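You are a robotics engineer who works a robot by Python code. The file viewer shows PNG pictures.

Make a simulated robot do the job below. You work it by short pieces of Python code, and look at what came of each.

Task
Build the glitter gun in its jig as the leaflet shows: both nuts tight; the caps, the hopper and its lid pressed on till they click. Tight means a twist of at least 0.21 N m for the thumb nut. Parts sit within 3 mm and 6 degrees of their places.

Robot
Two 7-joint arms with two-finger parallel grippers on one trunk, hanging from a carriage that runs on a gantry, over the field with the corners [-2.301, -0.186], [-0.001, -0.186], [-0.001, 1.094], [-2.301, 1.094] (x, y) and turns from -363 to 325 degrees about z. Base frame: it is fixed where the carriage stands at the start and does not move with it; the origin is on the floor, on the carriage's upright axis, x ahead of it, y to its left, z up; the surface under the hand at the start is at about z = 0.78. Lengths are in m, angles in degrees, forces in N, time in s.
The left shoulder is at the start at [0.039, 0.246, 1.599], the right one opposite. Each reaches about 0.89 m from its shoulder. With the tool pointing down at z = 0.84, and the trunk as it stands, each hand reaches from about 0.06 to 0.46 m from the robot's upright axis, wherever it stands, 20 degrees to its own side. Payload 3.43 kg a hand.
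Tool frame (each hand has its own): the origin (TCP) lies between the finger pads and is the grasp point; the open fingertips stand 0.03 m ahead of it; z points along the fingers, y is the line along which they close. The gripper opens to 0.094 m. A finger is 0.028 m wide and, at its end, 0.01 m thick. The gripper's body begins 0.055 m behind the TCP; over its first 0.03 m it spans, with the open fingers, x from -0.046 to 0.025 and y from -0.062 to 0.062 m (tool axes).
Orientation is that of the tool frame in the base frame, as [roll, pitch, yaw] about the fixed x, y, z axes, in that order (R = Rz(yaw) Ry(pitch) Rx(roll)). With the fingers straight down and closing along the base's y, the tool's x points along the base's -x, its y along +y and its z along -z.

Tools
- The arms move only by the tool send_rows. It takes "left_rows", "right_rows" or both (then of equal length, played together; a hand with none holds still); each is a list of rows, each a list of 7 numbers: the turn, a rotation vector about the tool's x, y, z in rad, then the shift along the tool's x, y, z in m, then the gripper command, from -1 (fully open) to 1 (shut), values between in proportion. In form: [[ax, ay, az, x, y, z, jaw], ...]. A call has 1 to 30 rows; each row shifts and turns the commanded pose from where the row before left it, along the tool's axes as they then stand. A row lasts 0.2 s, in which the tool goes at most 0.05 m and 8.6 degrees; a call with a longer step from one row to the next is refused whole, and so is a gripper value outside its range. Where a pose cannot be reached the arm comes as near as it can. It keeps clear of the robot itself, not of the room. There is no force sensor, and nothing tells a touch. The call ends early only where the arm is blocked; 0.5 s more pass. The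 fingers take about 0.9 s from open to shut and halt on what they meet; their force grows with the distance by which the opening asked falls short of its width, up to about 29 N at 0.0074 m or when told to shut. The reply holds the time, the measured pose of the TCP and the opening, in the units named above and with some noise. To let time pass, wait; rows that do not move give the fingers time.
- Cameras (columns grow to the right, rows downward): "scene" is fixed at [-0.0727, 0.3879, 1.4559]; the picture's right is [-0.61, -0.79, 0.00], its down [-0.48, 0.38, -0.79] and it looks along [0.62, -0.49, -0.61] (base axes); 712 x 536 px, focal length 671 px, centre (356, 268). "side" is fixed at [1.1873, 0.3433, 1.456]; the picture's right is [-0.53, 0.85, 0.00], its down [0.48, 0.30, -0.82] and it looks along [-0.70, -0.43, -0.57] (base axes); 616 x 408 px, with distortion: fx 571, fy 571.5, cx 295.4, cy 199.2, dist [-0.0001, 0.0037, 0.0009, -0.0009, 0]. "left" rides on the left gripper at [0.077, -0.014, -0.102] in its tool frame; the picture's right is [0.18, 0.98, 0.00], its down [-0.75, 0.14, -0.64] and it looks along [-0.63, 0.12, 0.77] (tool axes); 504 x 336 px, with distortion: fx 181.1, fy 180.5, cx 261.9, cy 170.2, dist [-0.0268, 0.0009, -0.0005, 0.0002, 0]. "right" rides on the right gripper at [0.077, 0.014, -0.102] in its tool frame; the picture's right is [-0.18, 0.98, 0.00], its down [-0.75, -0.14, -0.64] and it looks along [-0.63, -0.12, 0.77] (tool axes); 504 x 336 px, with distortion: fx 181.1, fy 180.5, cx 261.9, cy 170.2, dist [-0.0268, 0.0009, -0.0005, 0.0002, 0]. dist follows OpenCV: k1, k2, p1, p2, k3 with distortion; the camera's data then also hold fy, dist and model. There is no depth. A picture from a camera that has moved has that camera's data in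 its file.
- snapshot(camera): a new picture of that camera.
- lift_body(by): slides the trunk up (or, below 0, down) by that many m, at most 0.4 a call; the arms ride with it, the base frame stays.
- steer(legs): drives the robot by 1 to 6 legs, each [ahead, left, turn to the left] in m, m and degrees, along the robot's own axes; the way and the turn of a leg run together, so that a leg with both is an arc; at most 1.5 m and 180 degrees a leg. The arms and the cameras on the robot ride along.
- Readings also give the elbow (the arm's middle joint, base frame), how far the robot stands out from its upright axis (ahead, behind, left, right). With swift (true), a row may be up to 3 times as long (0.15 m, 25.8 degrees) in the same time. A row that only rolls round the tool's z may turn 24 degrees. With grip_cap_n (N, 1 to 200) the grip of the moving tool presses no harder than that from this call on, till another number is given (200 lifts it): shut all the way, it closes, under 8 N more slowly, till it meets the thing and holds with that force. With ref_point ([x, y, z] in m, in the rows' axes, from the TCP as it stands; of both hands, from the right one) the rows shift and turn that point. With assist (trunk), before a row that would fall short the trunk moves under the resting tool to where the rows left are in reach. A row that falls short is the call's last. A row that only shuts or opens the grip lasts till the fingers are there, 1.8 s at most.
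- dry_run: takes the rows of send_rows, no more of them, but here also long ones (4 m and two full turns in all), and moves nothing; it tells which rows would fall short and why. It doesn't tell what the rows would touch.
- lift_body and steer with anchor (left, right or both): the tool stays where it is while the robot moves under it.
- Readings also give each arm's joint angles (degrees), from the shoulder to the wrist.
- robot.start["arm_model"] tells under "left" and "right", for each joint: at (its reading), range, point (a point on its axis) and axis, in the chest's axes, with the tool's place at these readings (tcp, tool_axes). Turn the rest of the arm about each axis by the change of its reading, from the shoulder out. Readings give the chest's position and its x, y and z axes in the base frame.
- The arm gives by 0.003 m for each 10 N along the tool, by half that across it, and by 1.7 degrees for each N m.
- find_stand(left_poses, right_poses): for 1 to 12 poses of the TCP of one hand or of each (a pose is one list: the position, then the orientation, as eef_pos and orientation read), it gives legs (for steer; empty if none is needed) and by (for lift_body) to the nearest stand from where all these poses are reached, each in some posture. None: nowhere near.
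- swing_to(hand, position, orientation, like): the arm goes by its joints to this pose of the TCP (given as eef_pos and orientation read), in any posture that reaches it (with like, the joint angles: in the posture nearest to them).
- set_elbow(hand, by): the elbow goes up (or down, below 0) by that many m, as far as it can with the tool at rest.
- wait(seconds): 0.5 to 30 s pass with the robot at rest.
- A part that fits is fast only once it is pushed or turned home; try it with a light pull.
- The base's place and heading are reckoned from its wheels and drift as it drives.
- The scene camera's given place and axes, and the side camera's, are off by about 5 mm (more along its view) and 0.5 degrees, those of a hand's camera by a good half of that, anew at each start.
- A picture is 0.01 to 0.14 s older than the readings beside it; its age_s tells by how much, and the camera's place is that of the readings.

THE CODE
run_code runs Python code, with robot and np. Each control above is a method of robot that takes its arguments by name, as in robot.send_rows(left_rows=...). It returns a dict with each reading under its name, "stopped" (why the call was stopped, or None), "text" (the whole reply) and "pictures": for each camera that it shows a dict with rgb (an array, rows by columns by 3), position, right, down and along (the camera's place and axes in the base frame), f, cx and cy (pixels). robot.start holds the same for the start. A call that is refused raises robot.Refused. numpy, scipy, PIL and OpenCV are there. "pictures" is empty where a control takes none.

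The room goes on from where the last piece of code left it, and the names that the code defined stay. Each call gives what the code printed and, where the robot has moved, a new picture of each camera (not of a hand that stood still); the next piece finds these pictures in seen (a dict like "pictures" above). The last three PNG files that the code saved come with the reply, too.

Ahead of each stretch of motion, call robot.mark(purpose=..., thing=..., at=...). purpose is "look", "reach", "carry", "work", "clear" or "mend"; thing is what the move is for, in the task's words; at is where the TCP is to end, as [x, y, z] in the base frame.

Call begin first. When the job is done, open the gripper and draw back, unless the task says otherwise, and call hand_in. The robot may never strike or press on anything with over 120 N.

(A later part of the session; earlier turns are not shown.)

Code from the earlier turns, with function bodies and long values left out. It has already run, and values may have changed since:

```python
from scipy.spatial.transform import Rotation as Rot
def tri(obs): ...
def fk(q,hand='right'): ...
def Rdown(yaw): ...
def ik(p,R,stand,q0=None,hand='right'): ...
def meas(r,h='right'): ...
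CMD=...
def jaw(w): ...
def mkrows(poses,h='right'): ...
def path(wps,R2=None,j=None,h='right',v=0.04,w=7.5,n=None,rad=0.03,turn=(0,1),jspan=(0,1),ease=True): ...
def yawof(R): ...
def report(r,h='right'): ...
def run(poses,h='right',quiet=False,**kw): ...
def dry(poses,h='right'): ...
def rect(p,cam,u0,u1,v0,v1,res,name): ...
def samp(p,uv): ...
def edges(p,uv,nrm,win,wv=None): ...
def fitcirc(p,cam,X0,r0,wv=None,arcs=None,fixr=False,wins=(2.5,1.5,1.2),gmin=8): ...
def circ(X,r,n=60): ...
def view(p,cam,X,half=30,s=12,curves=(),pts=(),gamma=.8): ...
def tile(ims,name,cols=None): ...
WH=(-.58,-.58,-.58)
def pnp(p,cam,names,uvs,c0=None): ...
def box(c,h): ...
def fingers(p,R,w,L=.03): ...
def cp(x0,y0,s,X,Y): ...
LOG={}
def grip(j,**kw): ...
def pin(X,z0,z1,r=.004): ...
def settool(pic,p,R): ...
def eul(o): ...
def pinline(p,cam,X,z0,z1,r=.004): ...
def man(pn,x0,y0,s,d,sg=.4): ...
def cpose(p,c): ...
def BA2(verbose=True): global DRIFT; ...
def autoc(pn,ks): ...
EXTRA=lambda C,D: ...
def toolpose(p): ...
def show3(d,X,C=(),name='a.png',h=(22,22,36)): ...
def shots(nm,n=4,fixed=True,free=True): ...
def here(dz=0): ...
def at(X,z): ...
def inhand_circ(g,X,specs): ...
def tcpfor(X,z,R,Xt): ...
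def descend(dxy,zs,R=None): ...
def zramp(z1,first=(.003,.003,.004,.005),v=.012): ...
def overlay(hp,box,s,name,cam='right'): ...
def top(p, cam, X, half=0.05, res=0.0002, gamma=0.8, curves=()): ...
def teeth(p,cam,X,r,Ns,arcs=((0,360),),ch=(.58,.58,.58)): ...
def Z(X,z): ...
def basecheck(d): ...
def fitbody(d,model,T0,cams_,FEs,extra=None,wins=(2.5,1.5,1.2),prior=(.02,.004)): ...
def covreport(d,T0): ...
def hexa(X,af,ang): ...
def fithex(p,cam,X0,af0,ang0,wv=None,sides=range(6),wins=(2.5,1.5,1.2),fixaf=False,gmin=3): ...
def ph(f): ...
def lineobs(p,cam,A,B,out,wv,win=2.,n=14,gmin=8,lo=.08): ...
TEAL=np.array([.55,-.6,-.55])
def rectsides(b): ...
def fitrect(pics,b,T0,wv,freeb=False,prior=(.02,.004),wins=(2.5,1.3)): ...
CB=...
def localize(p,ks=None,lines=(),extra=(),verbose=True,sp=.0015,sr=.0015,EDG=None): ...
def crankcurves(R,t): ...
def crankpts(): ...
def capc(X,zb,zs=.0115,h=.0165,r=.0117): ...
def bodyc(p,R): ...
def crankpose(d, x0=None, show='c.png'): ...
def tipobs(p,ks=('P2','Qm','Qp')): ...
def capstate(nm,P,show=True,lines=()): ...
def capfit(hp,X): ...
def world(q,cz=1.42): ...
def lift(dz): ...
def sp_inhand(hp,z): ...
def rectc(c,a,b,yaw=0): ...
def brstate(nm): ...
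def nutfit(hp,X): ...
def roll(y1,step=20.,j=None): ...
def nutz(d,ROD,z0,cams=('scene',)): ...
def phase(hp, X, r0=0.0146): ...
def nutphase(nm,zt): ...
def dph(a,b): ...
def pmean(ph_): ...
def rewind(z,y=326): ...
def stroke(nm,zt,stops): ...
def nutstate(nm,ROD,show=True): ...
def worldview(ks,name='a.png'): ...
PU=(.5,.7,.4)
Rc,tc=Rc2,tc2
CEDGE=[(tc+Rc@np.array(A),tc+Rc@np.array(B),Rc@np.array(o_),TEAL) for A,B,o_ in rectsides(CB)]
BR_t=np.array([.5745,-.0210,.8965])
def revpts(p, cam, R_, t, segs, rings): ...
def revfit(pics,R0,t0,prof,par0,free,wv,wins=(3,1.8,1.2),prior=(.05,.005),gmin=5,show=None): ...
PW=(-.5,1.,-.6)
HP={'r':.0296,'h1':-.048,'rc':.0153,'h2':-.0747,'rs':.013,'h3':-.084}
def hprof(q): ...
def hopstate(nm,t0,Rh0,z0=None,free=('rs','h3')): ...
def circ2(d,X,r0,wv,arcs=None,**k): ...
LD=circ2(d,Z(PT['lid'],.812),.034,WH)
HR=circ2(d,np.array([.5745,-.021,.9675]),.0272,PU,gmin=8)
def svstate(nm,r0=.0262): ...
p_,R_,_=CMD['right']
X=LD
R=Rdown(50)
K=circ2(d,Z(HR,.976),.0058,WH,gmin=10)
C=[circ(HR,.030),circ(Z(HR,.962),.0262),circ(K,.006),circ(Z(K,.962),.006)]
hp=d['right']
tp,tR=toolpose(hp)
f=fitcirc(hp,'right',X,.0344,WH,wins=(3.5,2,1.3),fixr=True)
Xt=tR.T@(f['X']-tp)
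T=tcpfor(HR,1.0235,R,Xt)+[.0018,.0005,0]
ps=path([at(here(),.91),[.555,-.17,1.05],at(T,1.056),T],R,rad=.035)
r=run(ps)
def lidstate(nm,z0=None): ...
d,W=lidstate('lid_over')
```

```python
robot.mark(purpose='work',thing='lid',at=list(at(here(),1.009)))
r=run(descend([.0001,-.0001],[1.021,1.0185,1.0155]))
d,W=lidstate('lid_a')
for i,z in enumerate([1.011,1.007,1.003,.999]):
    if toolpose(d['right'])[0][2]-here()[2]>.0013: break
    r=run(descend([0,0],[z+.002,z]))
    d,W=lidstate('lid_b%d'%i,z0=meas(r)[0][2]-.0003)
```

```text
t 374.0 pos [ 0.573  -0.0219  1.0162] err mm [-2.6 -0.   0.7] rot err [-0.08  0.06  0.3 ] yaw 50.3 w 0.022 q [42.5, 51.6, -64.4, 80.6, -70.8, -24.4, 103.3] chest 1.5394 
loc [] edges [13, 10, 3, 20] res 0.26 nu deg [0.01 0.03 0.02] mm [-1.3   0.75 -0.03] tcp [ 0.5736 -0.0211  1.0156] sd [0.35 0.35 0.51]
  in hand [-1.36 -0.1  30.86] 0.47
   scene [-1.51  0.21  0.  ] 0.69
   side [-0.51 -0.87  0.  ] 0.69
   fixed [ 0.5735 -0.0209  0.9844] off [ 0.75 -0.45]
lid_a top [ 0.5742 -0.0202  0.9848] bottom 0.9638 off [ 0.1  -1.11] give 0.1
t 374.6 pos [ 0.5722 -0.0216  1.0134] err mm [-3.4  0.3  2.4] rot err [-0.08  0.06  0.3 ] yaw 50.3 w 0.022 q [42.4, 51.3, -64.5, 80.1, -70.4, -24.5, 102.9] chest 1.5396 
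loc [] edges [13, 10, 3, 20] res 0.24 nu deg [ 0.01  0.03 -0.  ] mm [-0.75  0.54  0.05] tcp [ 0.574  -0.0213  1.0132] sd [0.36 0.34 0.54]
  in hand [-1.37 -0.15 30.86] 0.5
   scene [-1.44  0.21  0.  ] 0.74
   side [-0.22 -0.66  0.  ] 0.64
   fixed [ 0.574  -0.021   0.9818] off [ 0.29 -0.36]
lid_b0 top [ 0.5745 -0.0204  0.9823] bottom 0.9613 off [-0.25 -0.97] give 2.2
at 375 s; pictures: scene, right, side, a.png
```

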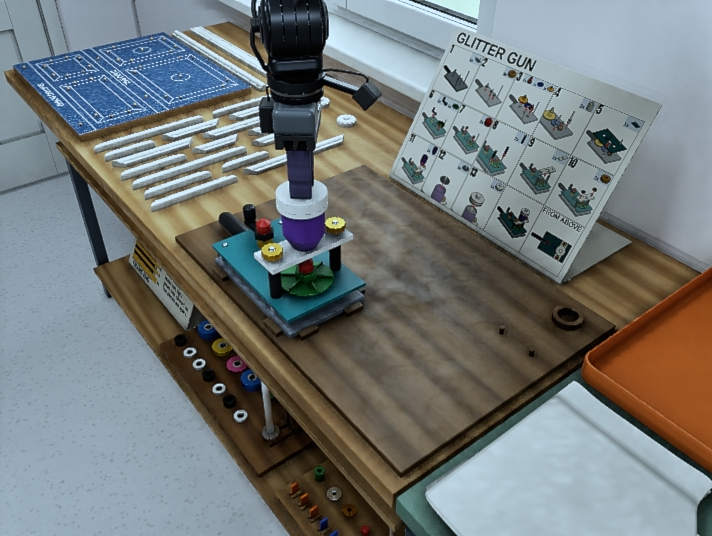

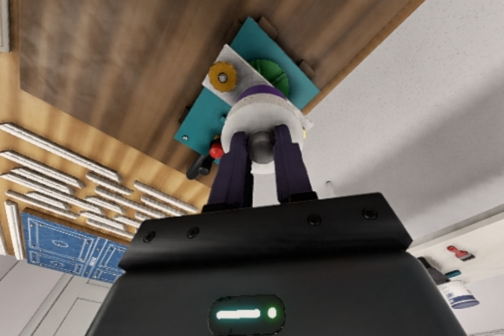

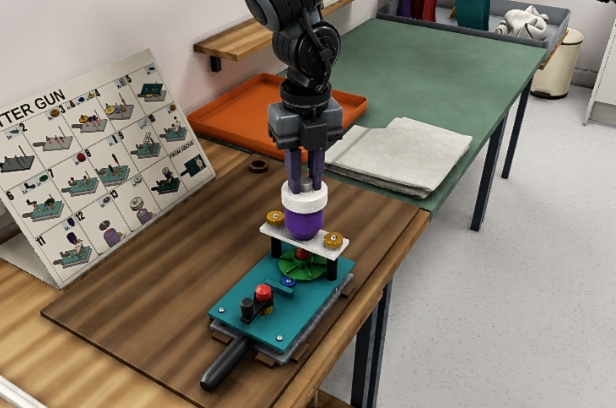

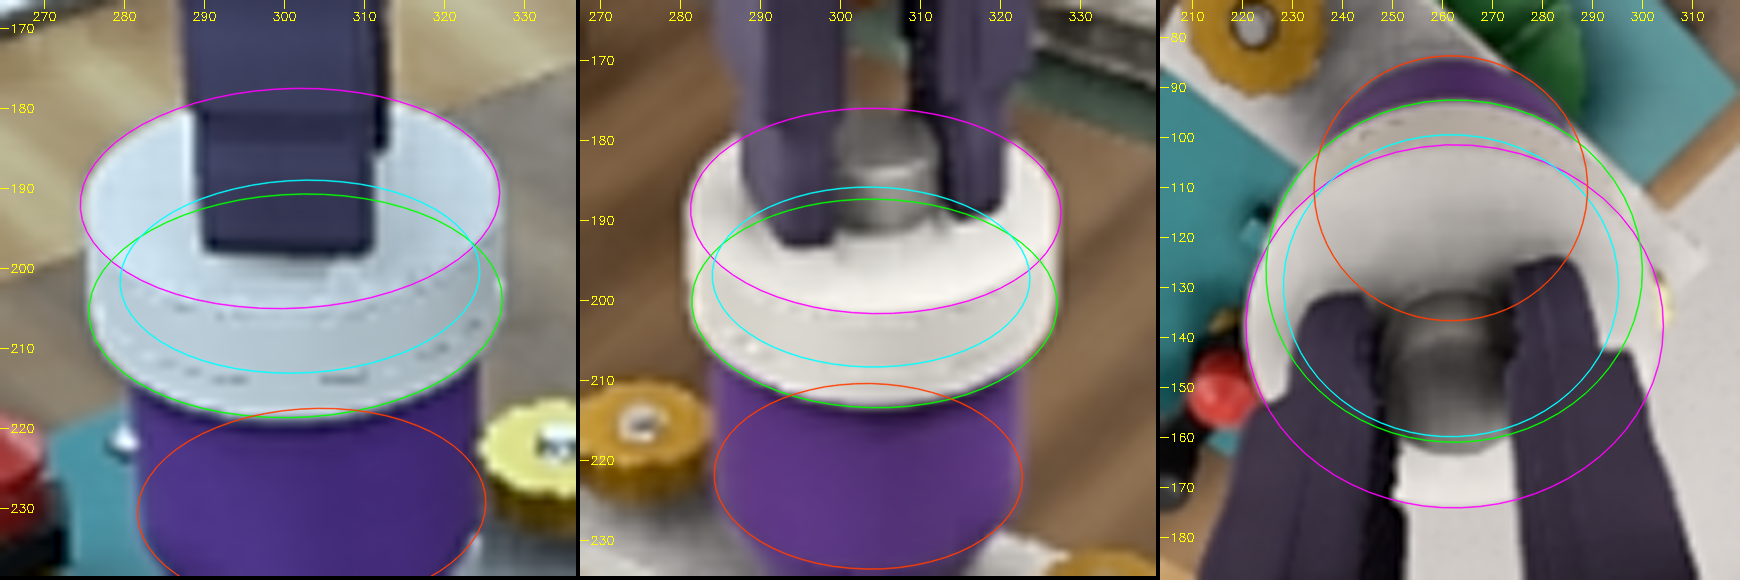

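```python
r=run(descend([0,0],[1.0085,1.006,1.004,1.004]))
d,W=lidstate('lid_c',z0=meas(r)[0][2]-.0003)
```

```text
t 375.5 pos [ 0.5745 -0.0227  1.0133] err mm [-1.1 -0.8  9.3] rot err [-0.19  0.55  0.5 ] yaw 50.5 w 0.022 q [42.4, 51.0, -64.4, 79.2, -70.5, -24.1, 102.4] chest 1.5397 
loc [] edges [13, 10, 3, 20] res 0.25 nu deg [ 0.01  0.02 -0.05] mm [ 0.49  0.97 -0.57] tcp [ 0.5758 -0.0211  1.0124] sd [0.33 0.34 0.51]
  in hand [-1.45 -0.07 30.86] 0.44
   scene [-2.51  0.66  0.  ] 0.62
   side [ 0.14 -0.4   0.  ] 0.64
   fixed [ 0.5752 -0.021   0.9806] off [-0.97 -0.37]
lid_c top [ 0.5761 -0.0203  0.9816] bottom 0.9606 off [-1.81 -1.06] give 8.4
at 376 s; pictures: scene, side, a.png
```

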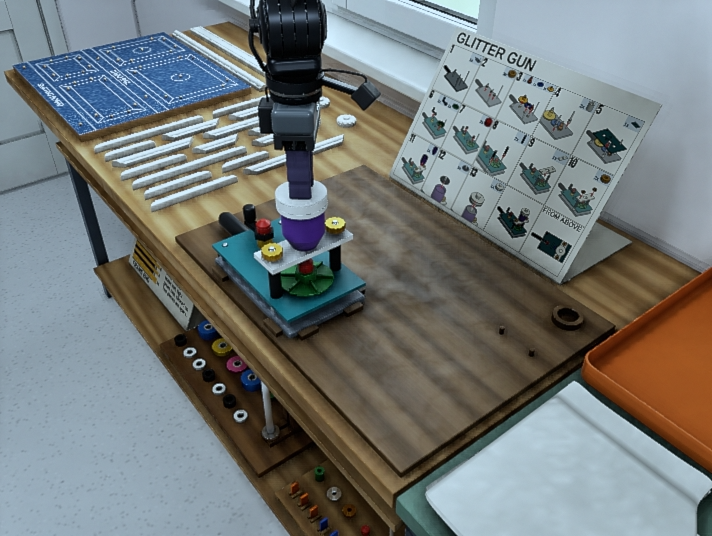

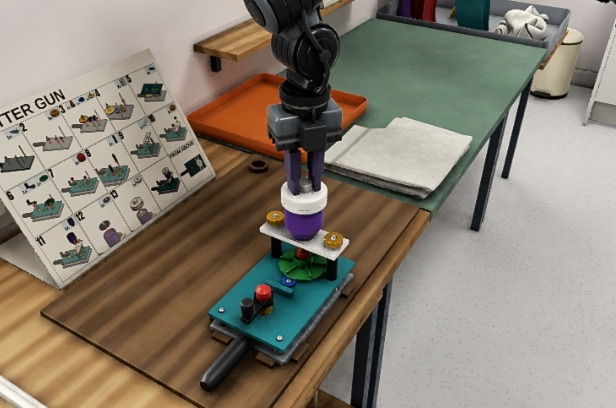

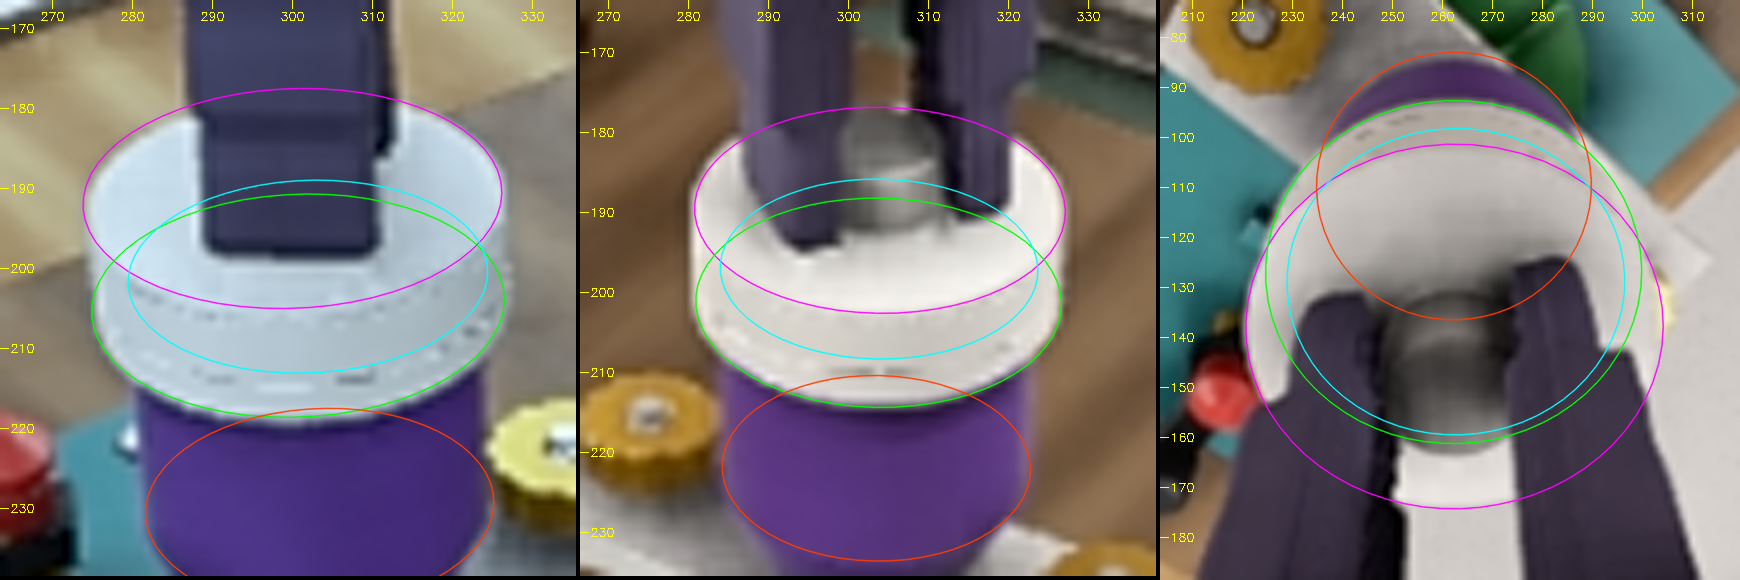

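```python
zs=1.0126
r=run(descend([0,0],[zs-.004,zs-.0006]))
d,W=lidstate('lid_e')
r=run(descend([0,0],[zs-.0004]*4+[zs+.0015,zs+.0035,zs+.0055]),grip_cap_n=3)
d,W=lidstate('lid_pull')
ks=['lid_b0','lid_c','lid_e','lid_pull']
tile([view(LOG[k][c],c,HR+[0,0,-.005],36,6,[circ(Z(HR,.9815),.0346)]) for c in ['scene','side'] for k in ks],'b.png',cols=4)
```

```text
t 376.2 pos [ 0.574  -0.022   1.0122] err mm [-1.6 -0.1  0.2] rot err [-0.  -0.   0.4] yaw 50.4 w 0.022 q [42.2, 51.4, -64.4, 80.1, -70.3, -24.6, 102.7] chest 1.5381 
loc [] edges [13, 10, 3, 20] res 0.25 nu deg [ 0.01  0.03 -0.02] mm [-1.01  0.06  0.02] tcp [ 0.5742 -0.0218  1.0121] sd [0.36 0.34 0.52]
  in hand [-1.41 -0.08 30.86] 0.51
   scene [-1.57  0.35  0.  ] 0.65
   side [-0.16 -0.55  0.  ] 0.67
   fixed [ 0.5742 -0.0215  0.9807] off [0.09 0.11]
lid_e top [ 0.5747 -0.0209  0.9812] bottom 0.9602 off [-0.48 -0.43] give 0.1
t 377.9 pos [ 0.5727 -0.0219  1.0188] err mm [-2.9 -0.   0.7] rot err [-0.  -0.   0.4] yaw 50.4 w 0.0235 q [42.4, 51.9, -64.0, 81.1, -71.1, -24.5, 103.4] chest 1.5384 
loc [] edges [13, 10, 4, 20] res 0.25 nu deg [ 0.01  0.04 -0.04] mm [-0.83 -0.39  0.18] tcp [ 0.574  -0.0223  1.0185] sd [0.39 0.35 0.56]
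  in hand [-1.33 -0.07 30.86] 0.5
   scene [-2.11  0.72  0.  ] 0.68
   side [-0.15 -0.46  0.  ] 0.65
   fixed [ 0.5739 -0.0218  0.9869] off [0.41 0.48]
lid_pull top [ 0.5746 -0.0213  0.9876] bottom 0.9666 off [-0.33 -0.01] give 0.4
at 378 s; pictures: scene, right, side, a.png, b.png
```

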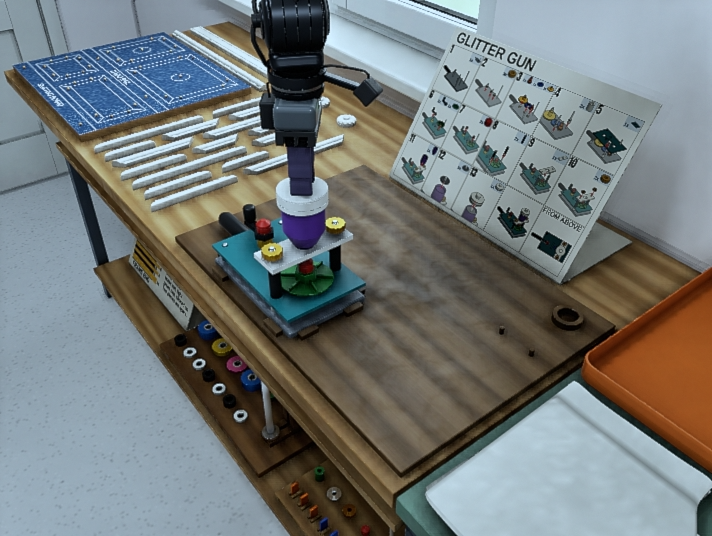

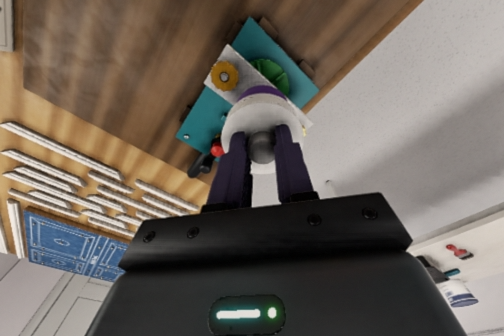

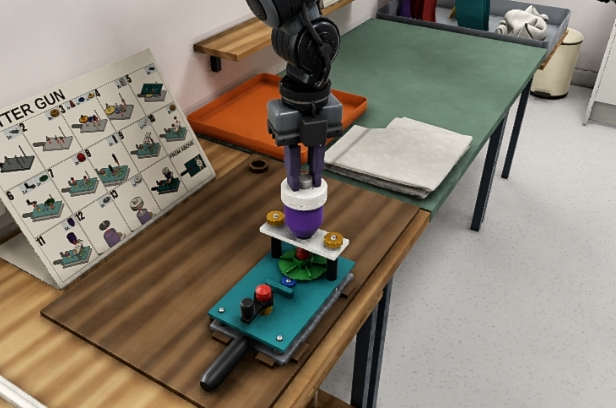

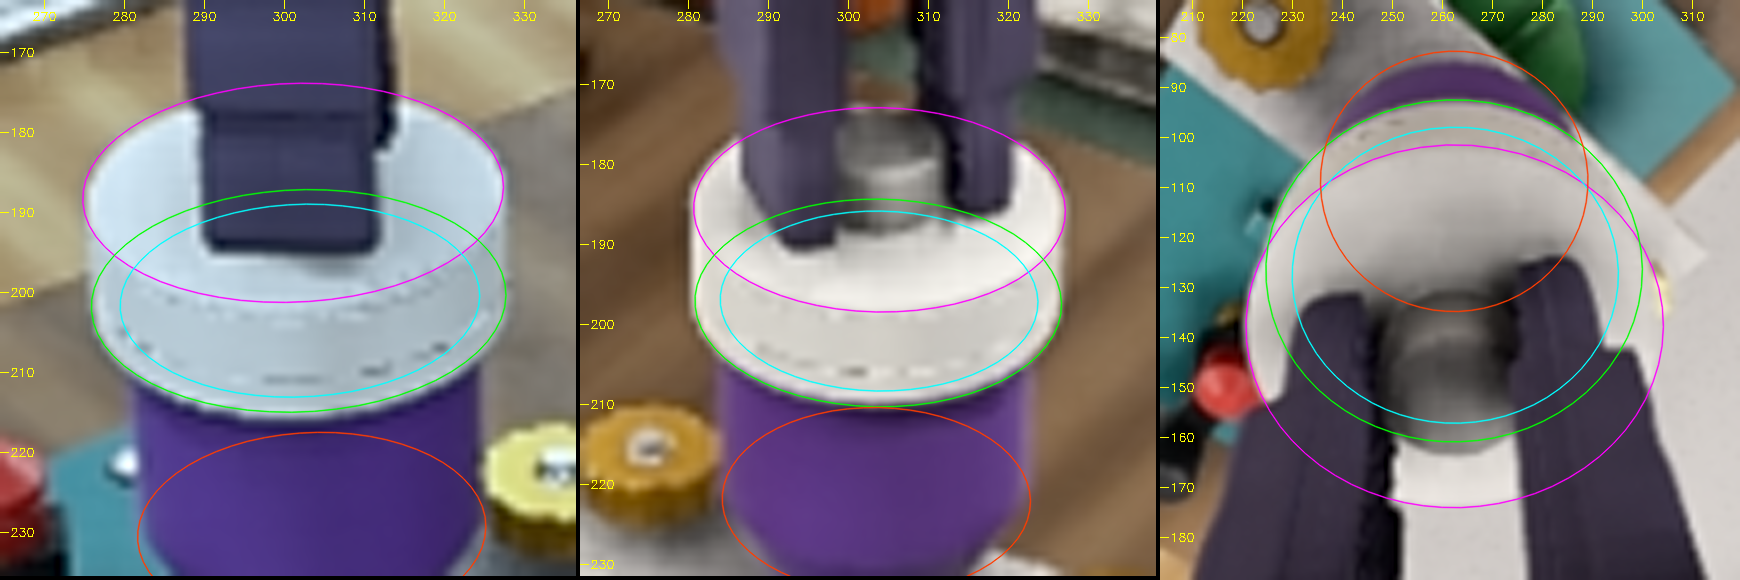

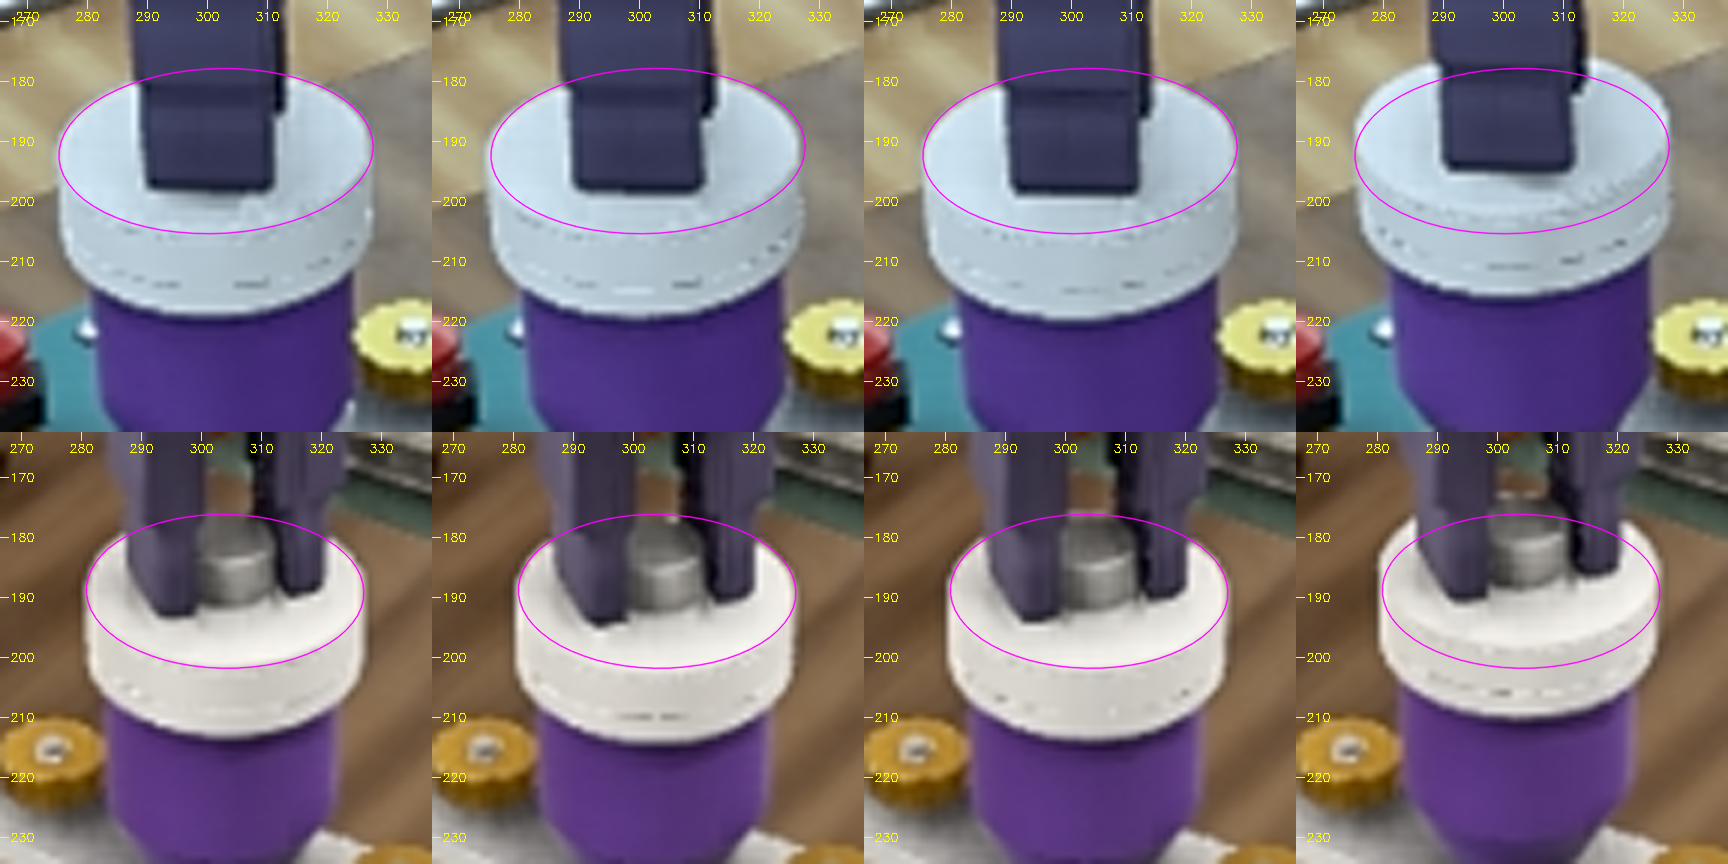

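```python
robot.mark(purpose='mend',thing='hopper',at=list(at(here(),1.0295)))
z=here()[2]
r=run(descend([0,0],[z,z,z,z+.003,z+.008,1.0295]),grip_cap_n=200)
d,W=lidstate('hop2_clear')
rim=W-[0,0,.0146]
Rh,th,par=revfit([(d[c],c) for c in ['scene','side']],np.eye(3),rim+[0,0,.002],lambda q:([((q['r'],-.014),(q['r'],q['h1']),12)]+hprof(q)[0][1:],hprof(q)[1][:1]),HP,[],PW,prior=(.05,.003),show='c.png')
sp_=th+Rh[:,2]*HP['h3']; print('spout',sp_,'off',((BR_t-sp_)[:2]*1e3).round(2))
tile([view(d[c],c,BR_t+[0,0,.008],22,19,[circ(BR_t,.0141),circ(sp_,HP['rs'])],gamma=.6) for c in ['scene','side']],'b.png')
Rc2,tc2,_=fitrect([(d[c],c) for c in ['scene','side']],CB,(Rc,tc),TEAL,prior=(.003,.002))
```

```text
t 379.5 pos [ 0.5719 -0.0228  1.0307] err mm [-3.7 -0.9  1.2] rot err [-0.  -0.   0.4] yaw 50.4 w 0.0223 q [42.9, 52.6, -63.4, 82.8, -72.8, -24.4, 104.9] chest 1.5384 
loc [] edges [14, 10, 4, 20] res 0.26 nu deg [ 0.01  0.03 -0.05] mm [-0.83  0.32  0.15] tcp [ 0.5738 -0.0218  1.0299] sd [0.39 0.37 0.59]
  in hand [-1.42 -0.02 30.86] 0.5
   scene [-1.84  0.8   0.  ] 0.69
   side [-0.22 -0.68  0.  ] 0.62
   fixed [ 0.5739 -0.0213  0.9985] off [ 0.4  -0.04]
hop2_clear top [ 0.5744 -0.0208  0.9991] bottom 0.9781 off [-0.13 -0.5 ] give 0.4
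rev n [62, 56] res 1.00 t [ 0.5743 -0.02    0.9858] tilt deg [-1.42 -0.92] sd [0.32 0.43] [0.37 0.25 0.18] {}
spout [ 0.5756 -0.0221  0.9018] off [-1.12  1.07]
rect n 89 med res 0.31 t [ 0.5741 -0.021   0.8287] rot [ 0.03  0.03 -0.4 ] [-0.055   0.1652 -0.068   0.0683]
at 380 s; pictures: scene, right, side, a.png, c.png, b.png
```

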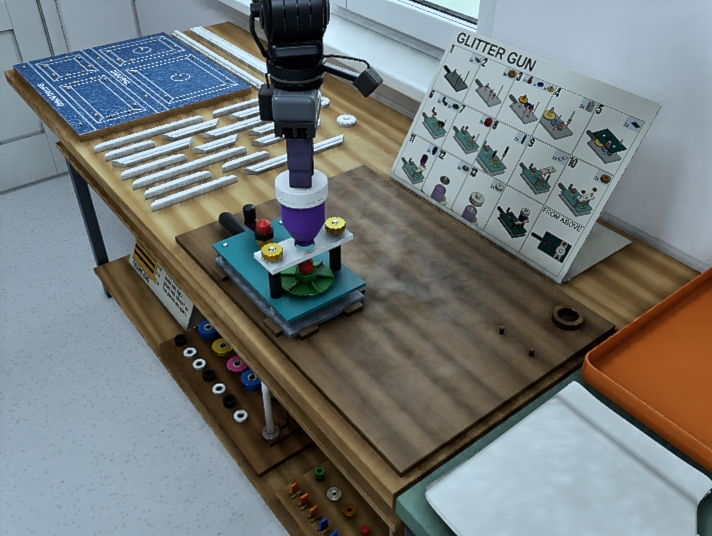

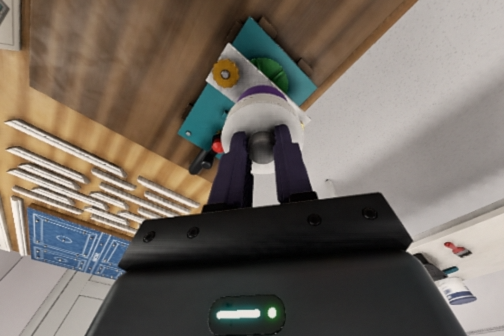

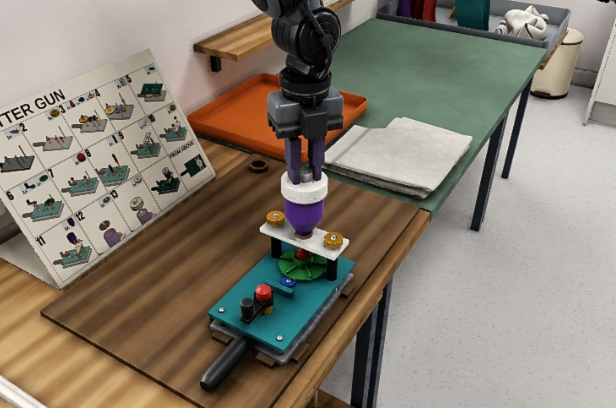

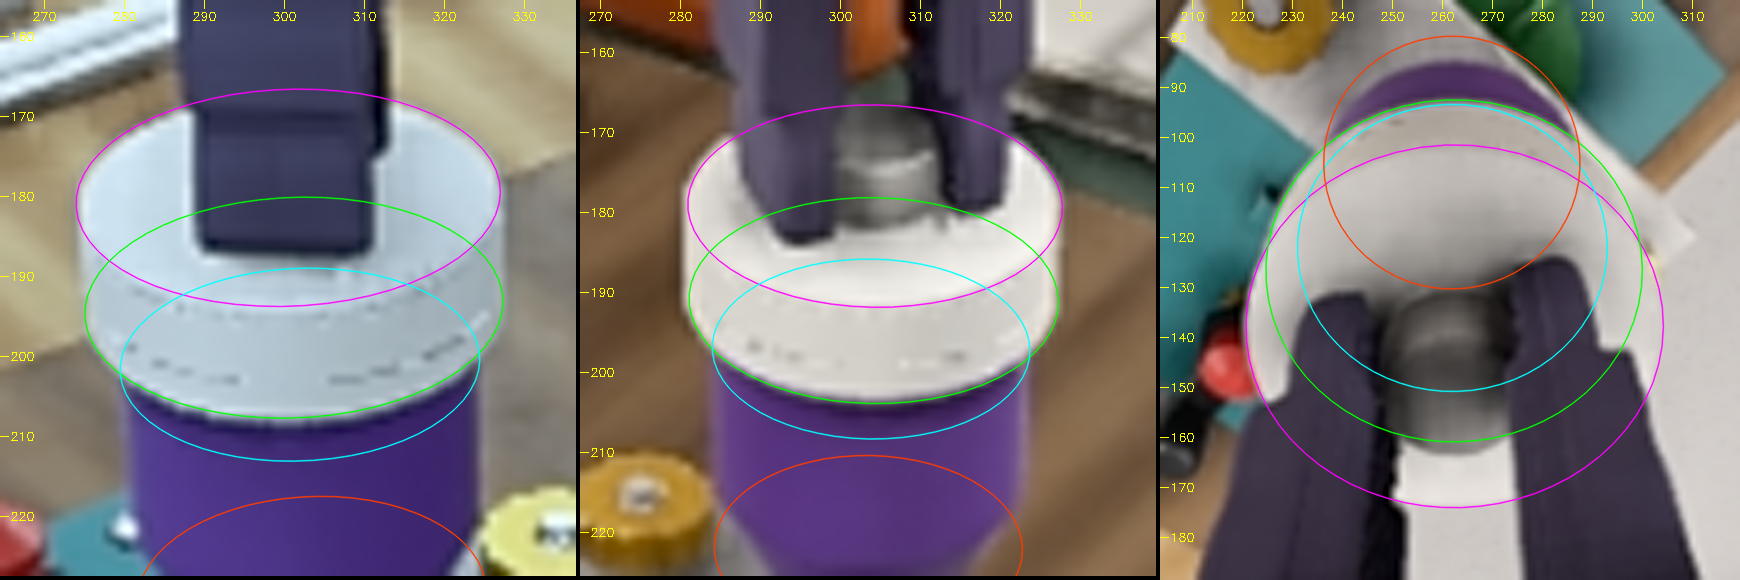

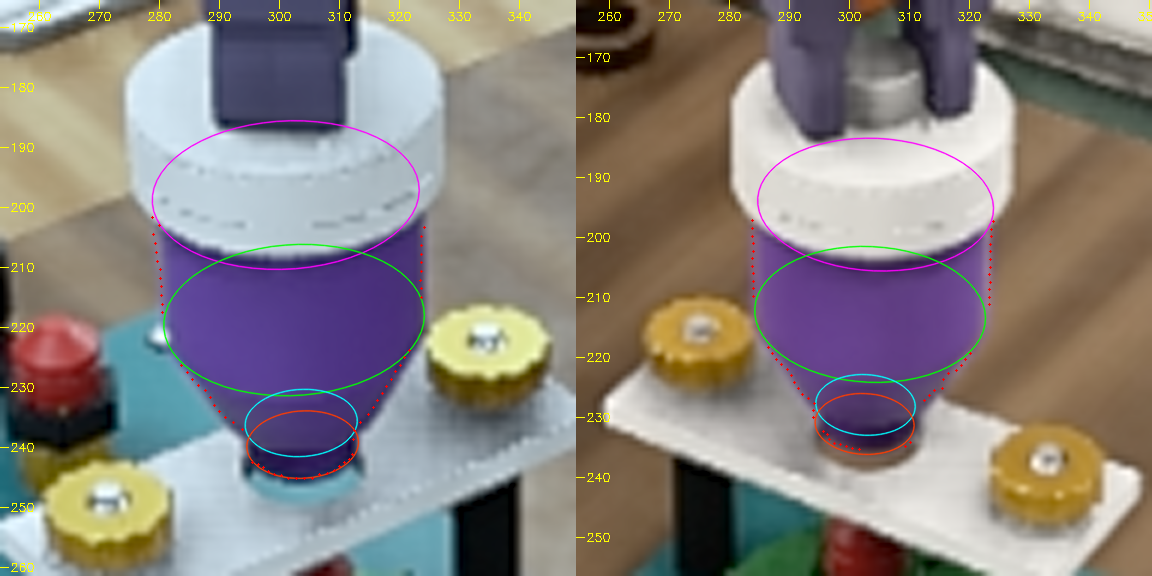

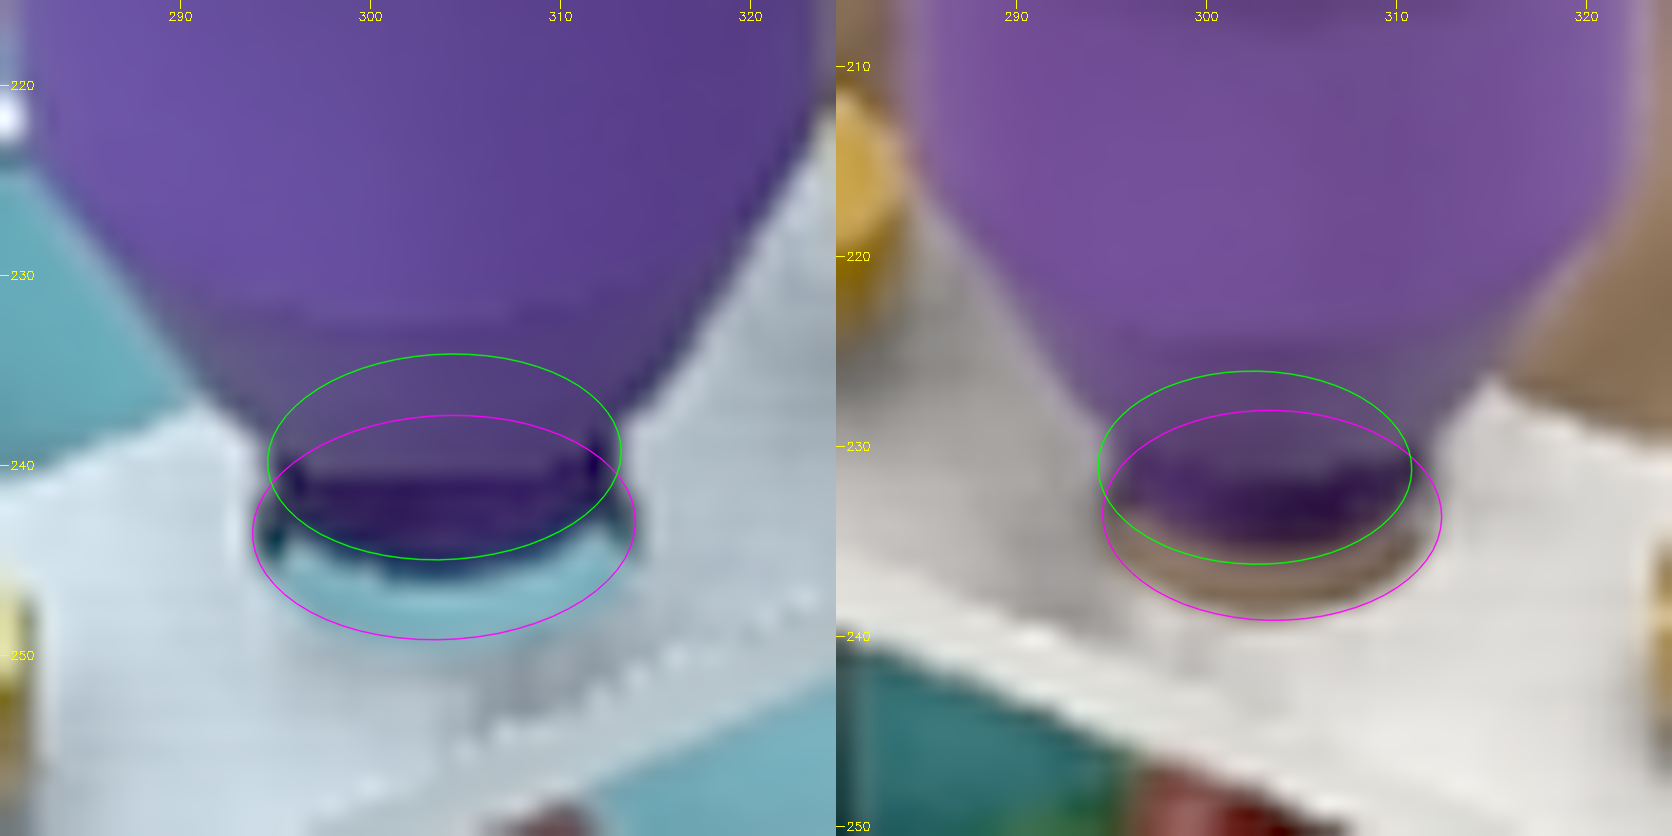

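```python
robot.mark(purpose='work',thing='hopper',at=list(at(here(),1.012)))
r=run(descend([0,0],[1.027,1.024,1.020,1.016,1.0135]))
d,W=lidstate('hop2_a')
P0=here().copy(); R0=CMD['right'][1].copy()
def pressrow(F): return (np.array([P0[0]-.00005*F,P0[1],1.012-.0003*F]),Rot.from_euler('y',-.016*F,degrees=True).as_matrix()@R0,1.0)
if toolpose(d['right'])[0][2]-here()[2]<.0013:
    r=run([pressrow(F) for F in [3,10,16,21,21]])
    d,W=lidstate('hop2_b',z0=meas(r)[0][2]-.0005)
```

```text
t 380.8 pos [ 0.5716 -0.0226  1.0131] err mm [-4.  -0.7 -0.4] rot err [-0.  -0.   0.4] yaw 50.4 w 0.0223 q [41.9, 51.5, -64.0, 80.4, -70.4, -24.8, 102.9] chest 1.5384 
loc [] edges [13, 10, 3, 20] res 0.25 nu deg [ 0.01  0.02 -0.02] mm [-0.95  0.09 -0.05] tcp [ 0.5736 -0.022   1.0133] sd [0.33 0.33 0.48]
  in hand [-1.31 -0.03 30.86] 0.53
   scene [-1.57  0.54  0.  ] 0.72
   side [-0.38 -0.65  0.  ] 0.62
   fixed [ 0.5736 -0.0215  0.982 ] off [0.65 0.13]
hop2_a top [ 0.5742 -0.021   0.9825] bottom 0.9615 off [ 0.07 -0.31] give -0.2
t 381.9 pos [ 0.5728 -0.0221  1.0129] err mm [-1.7 -0.2  7.2] rot err [-0.01  0.48  0.4 ] yaw 50.4 w 0.0219 q [41.9, 51.2, -64.0, 79.9, -70.3, -24.7, 102.6] chest 1.5386 
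loc [] edges [13, 10, 3, 20] res 0.25 nu deg [ 0.01  0.02 -0.01] mm [ 0.2   0.22 -0.26] tcp [ 0.5743 -0.0217  1.0121] sd [0.33 0.33 0.49]
  in hand [-1.41 -0.1  30.86] 0.51
   scene [-2.04  0.65  0.  ] 0.67
   side [-0.23 -0.52  0.  ] 0.68
   fixed [ 0.574  -0.0213  0.9806] off [ 0.23 -0.05]
hop2_b top [ 0.5748 -0.0208  0.9813] bottom 0.9603 off [-0.52 -0.56] give 6.4
at 382 s; pictures: scene, right, side, a.png
```

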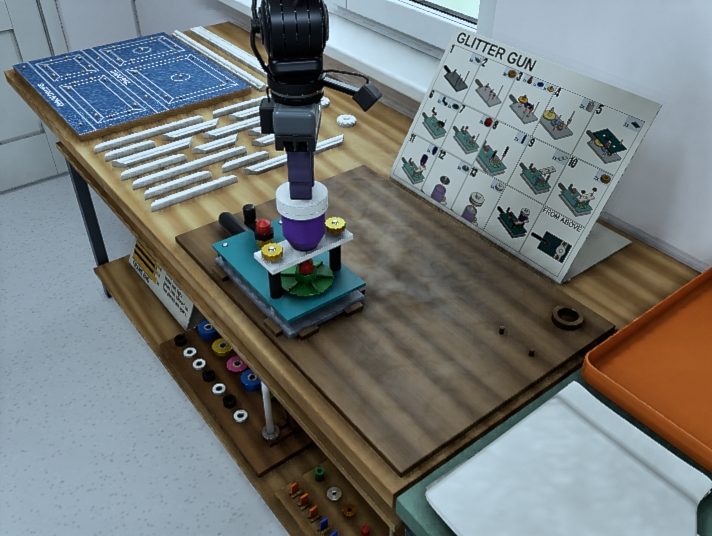

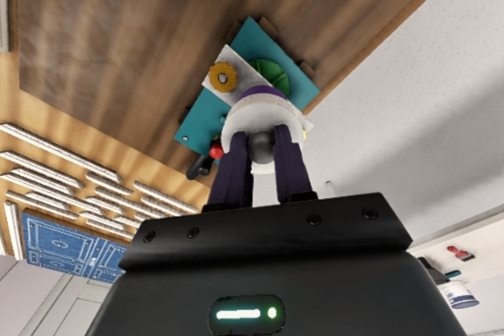

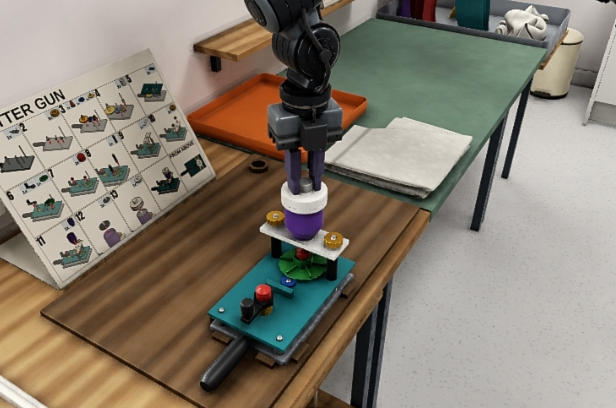

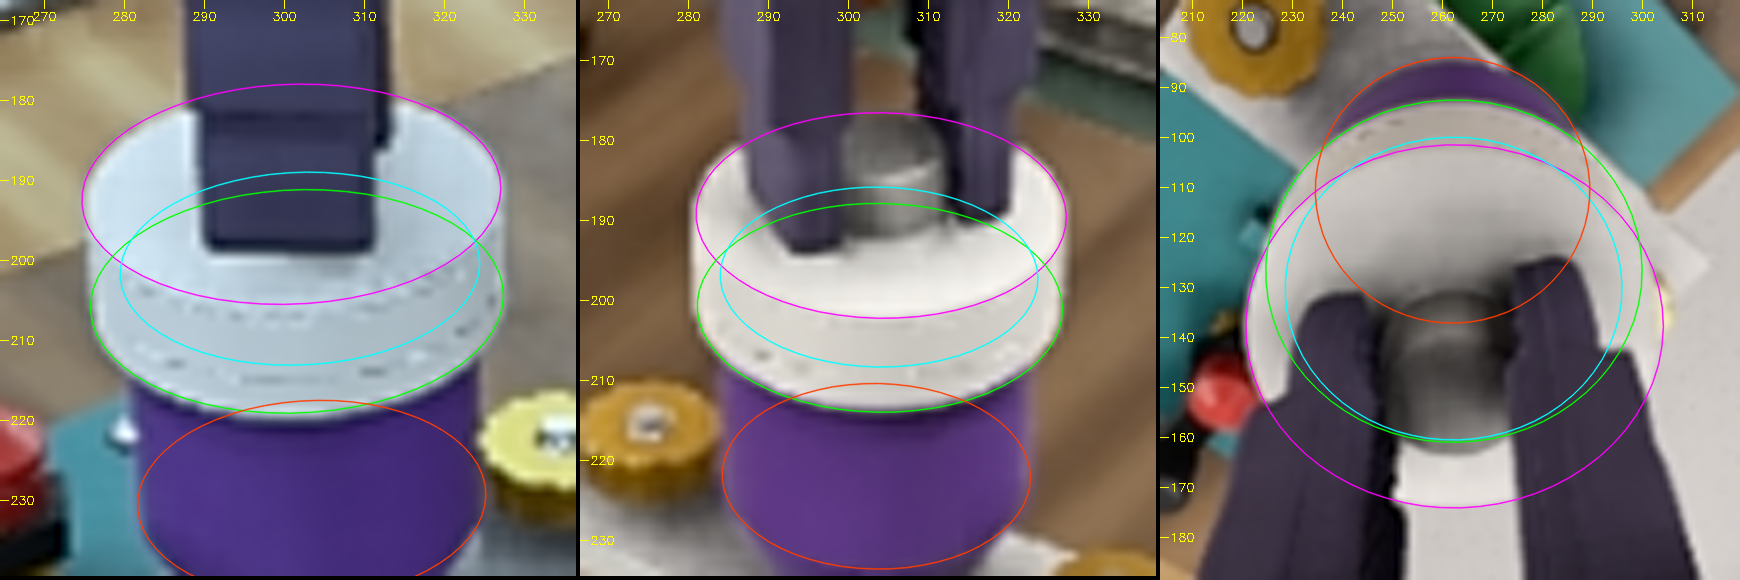

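```python
r=run([pressrow(F) for F in [14,7,2]])
r=run([pressrow(2)]*4,grip_cap_n=2)
d,W=lidstate('hop2_e')
if r['right_gripper_width']>.023:
    r=run(descend([0,0],[1.0125,1.014,1.0155,1.017],R0))
    d,W=lidstate('hop2_pull')
    ks=['hop2_b','hop2_e','hop2_pull']
    tile([view(LOG[k][c],c,HR+[0,0,-.02],44,6,[circ(Z(HR,.9812),.0346)]) for c in ['scene','side'] for k in ks],'b.png',cols=3)
```

```text
t 382.7 pos [ 0.5727 -0.0222  1.0129] err mm [-2.8 -0.3  1.5] rot err [-0.    0.03  0.4 ] yaw 50.4 w 0.0219 q [41.8, 51.3, -63.9, 80.1, -70.3, -24.7, 102.6] chest 1.5383 
t 383.6 pos [ 0.5727 -0.0223  1.0129] err mm [-2.8 -0.4  1.5] rot err [0.14 0.04 0.4 ] yaw 50.4 w 0.023 q [41.8, 51.4, -63.9, 80.2, -70.2, -24.7, 102.5] chest 1.5384 
loc [] edges [13, 10, 3, 20] res 0.25 nu deg [ 0.01  0.02 -0.01] mm [-0.78 -0.09  0.26] tcp [ 0.574  -0.0221  1.012 ] sd [0.33 0.33 0.48]
  in hand [-1.43 -0.12 30.86] 0.49
   scene [-1.46  0.52  0.  ] 0.64
   side [-0.37 -0.55  0.  ] 0.67
   fixed [ 0.574  -0.0214  0.9808] off [0.27 0.08]
hop2_e top [ 0.5746 -0.0211  0.9812] bottom 0.9602 off [-0.3  -0.28] give 0.6
at 384 s; pictures: scene, side, a.png
```

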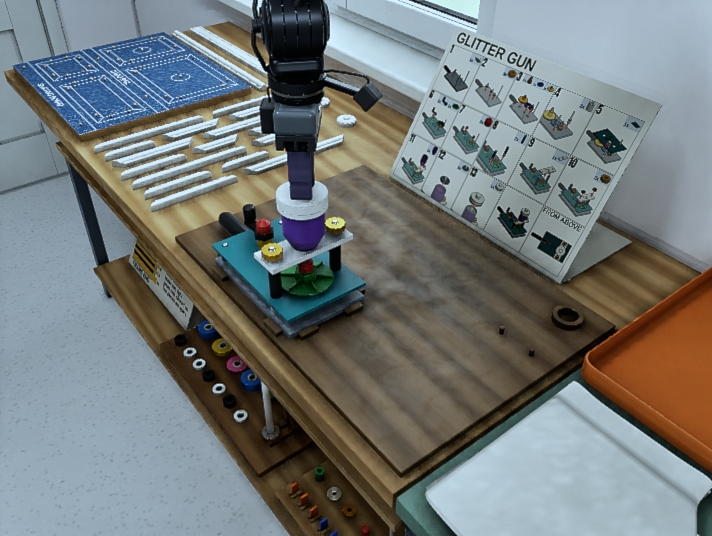

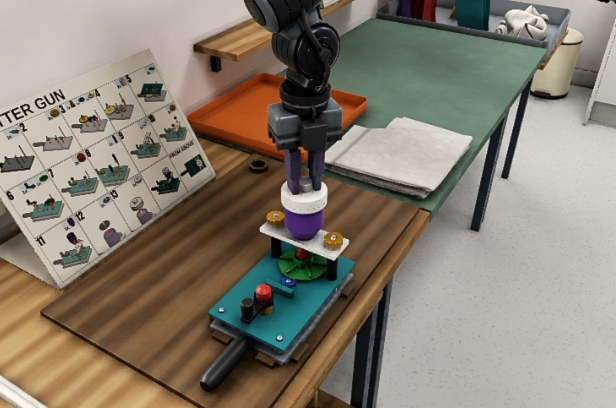

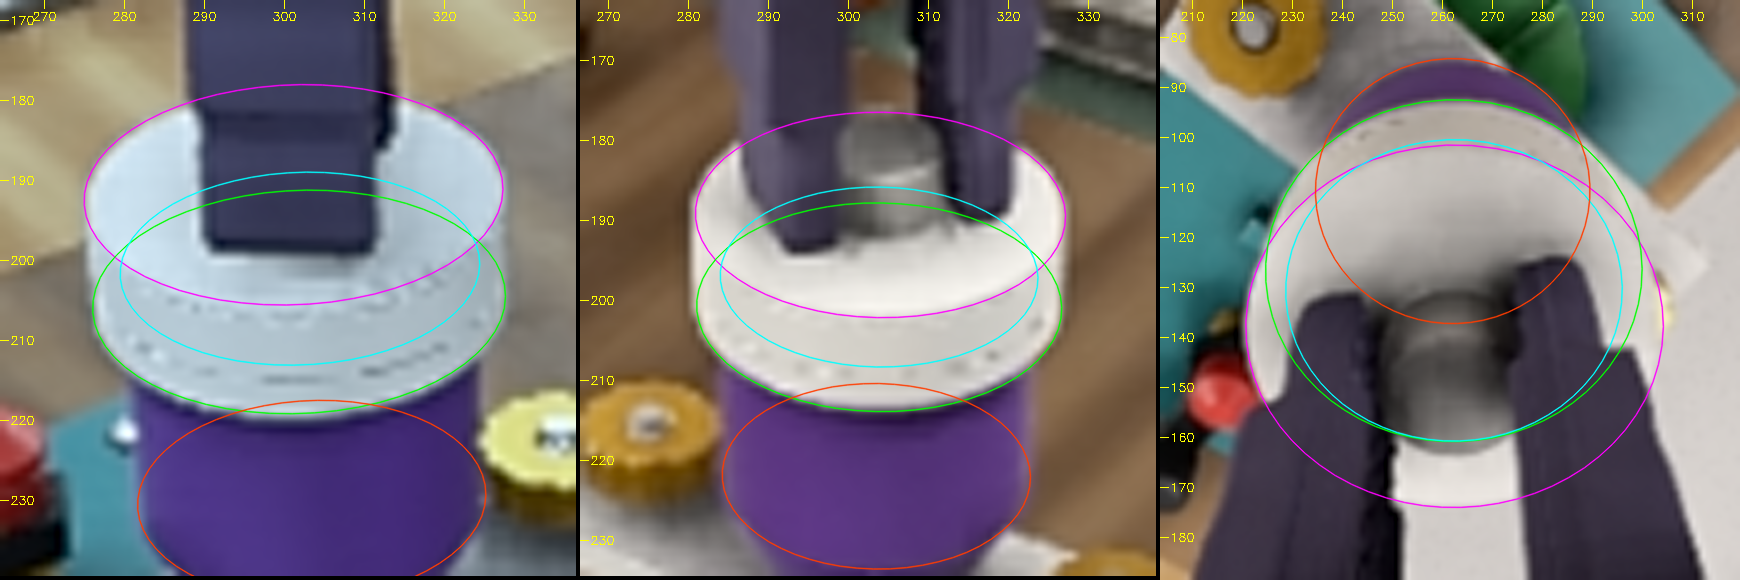

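```python
import inspect
print(CMD, P0, R0)
lidstate('hop2_before')
```

```text
{'right': [array([ 0.5755, -0.0219,  1.0114]), array([[-0.6428, -0.766 ,  0.0006],
       [-0.766 ,  0.6428,  0.    ],
       [-0.0004, -0.0004, -1.    ]]), 1.0], 'left': [array([-0.075,  0.39 ,  0.99 ]), array([[-0.342 , -0.9397,  0.    ],
       [-0.9397,  0.342 ,  0.    ],
       [ 0.    ,  0.    , -1.    ]]), np.float64(-1.0)]} [ 0.5756 -0.0219  1.0135] [[-0.6428 -0.766  -0.    ]
 [-0.766   0.6428  0.    ]
 [-0.     -0.     -1.    ]]
loc [] edges [13, 10, 3, 20] res 0.25 nu deg [ 0.01  0.02 -0.01] mm [-0.76 -0.09  0.26] tcp [ 0.574  -0.0221  1.012 ] sd [0.33 0.33 0.49]
  in hand [-1.41 -0.1  30.86] 0.5
   scene [-1.48  0.53  0.  ] 0.64
   side [-0.4  -0.56  0.  ] 0.65
   fixed [ 0.574  -0.0214  0.9808] off [0.27 0.08]
hop2_before top [ 0.5746 -0.0211  0.9812] bottom 0.9602 off [-0.32 -0.28] give 0.6
at 384 s; pictures: a.png
```

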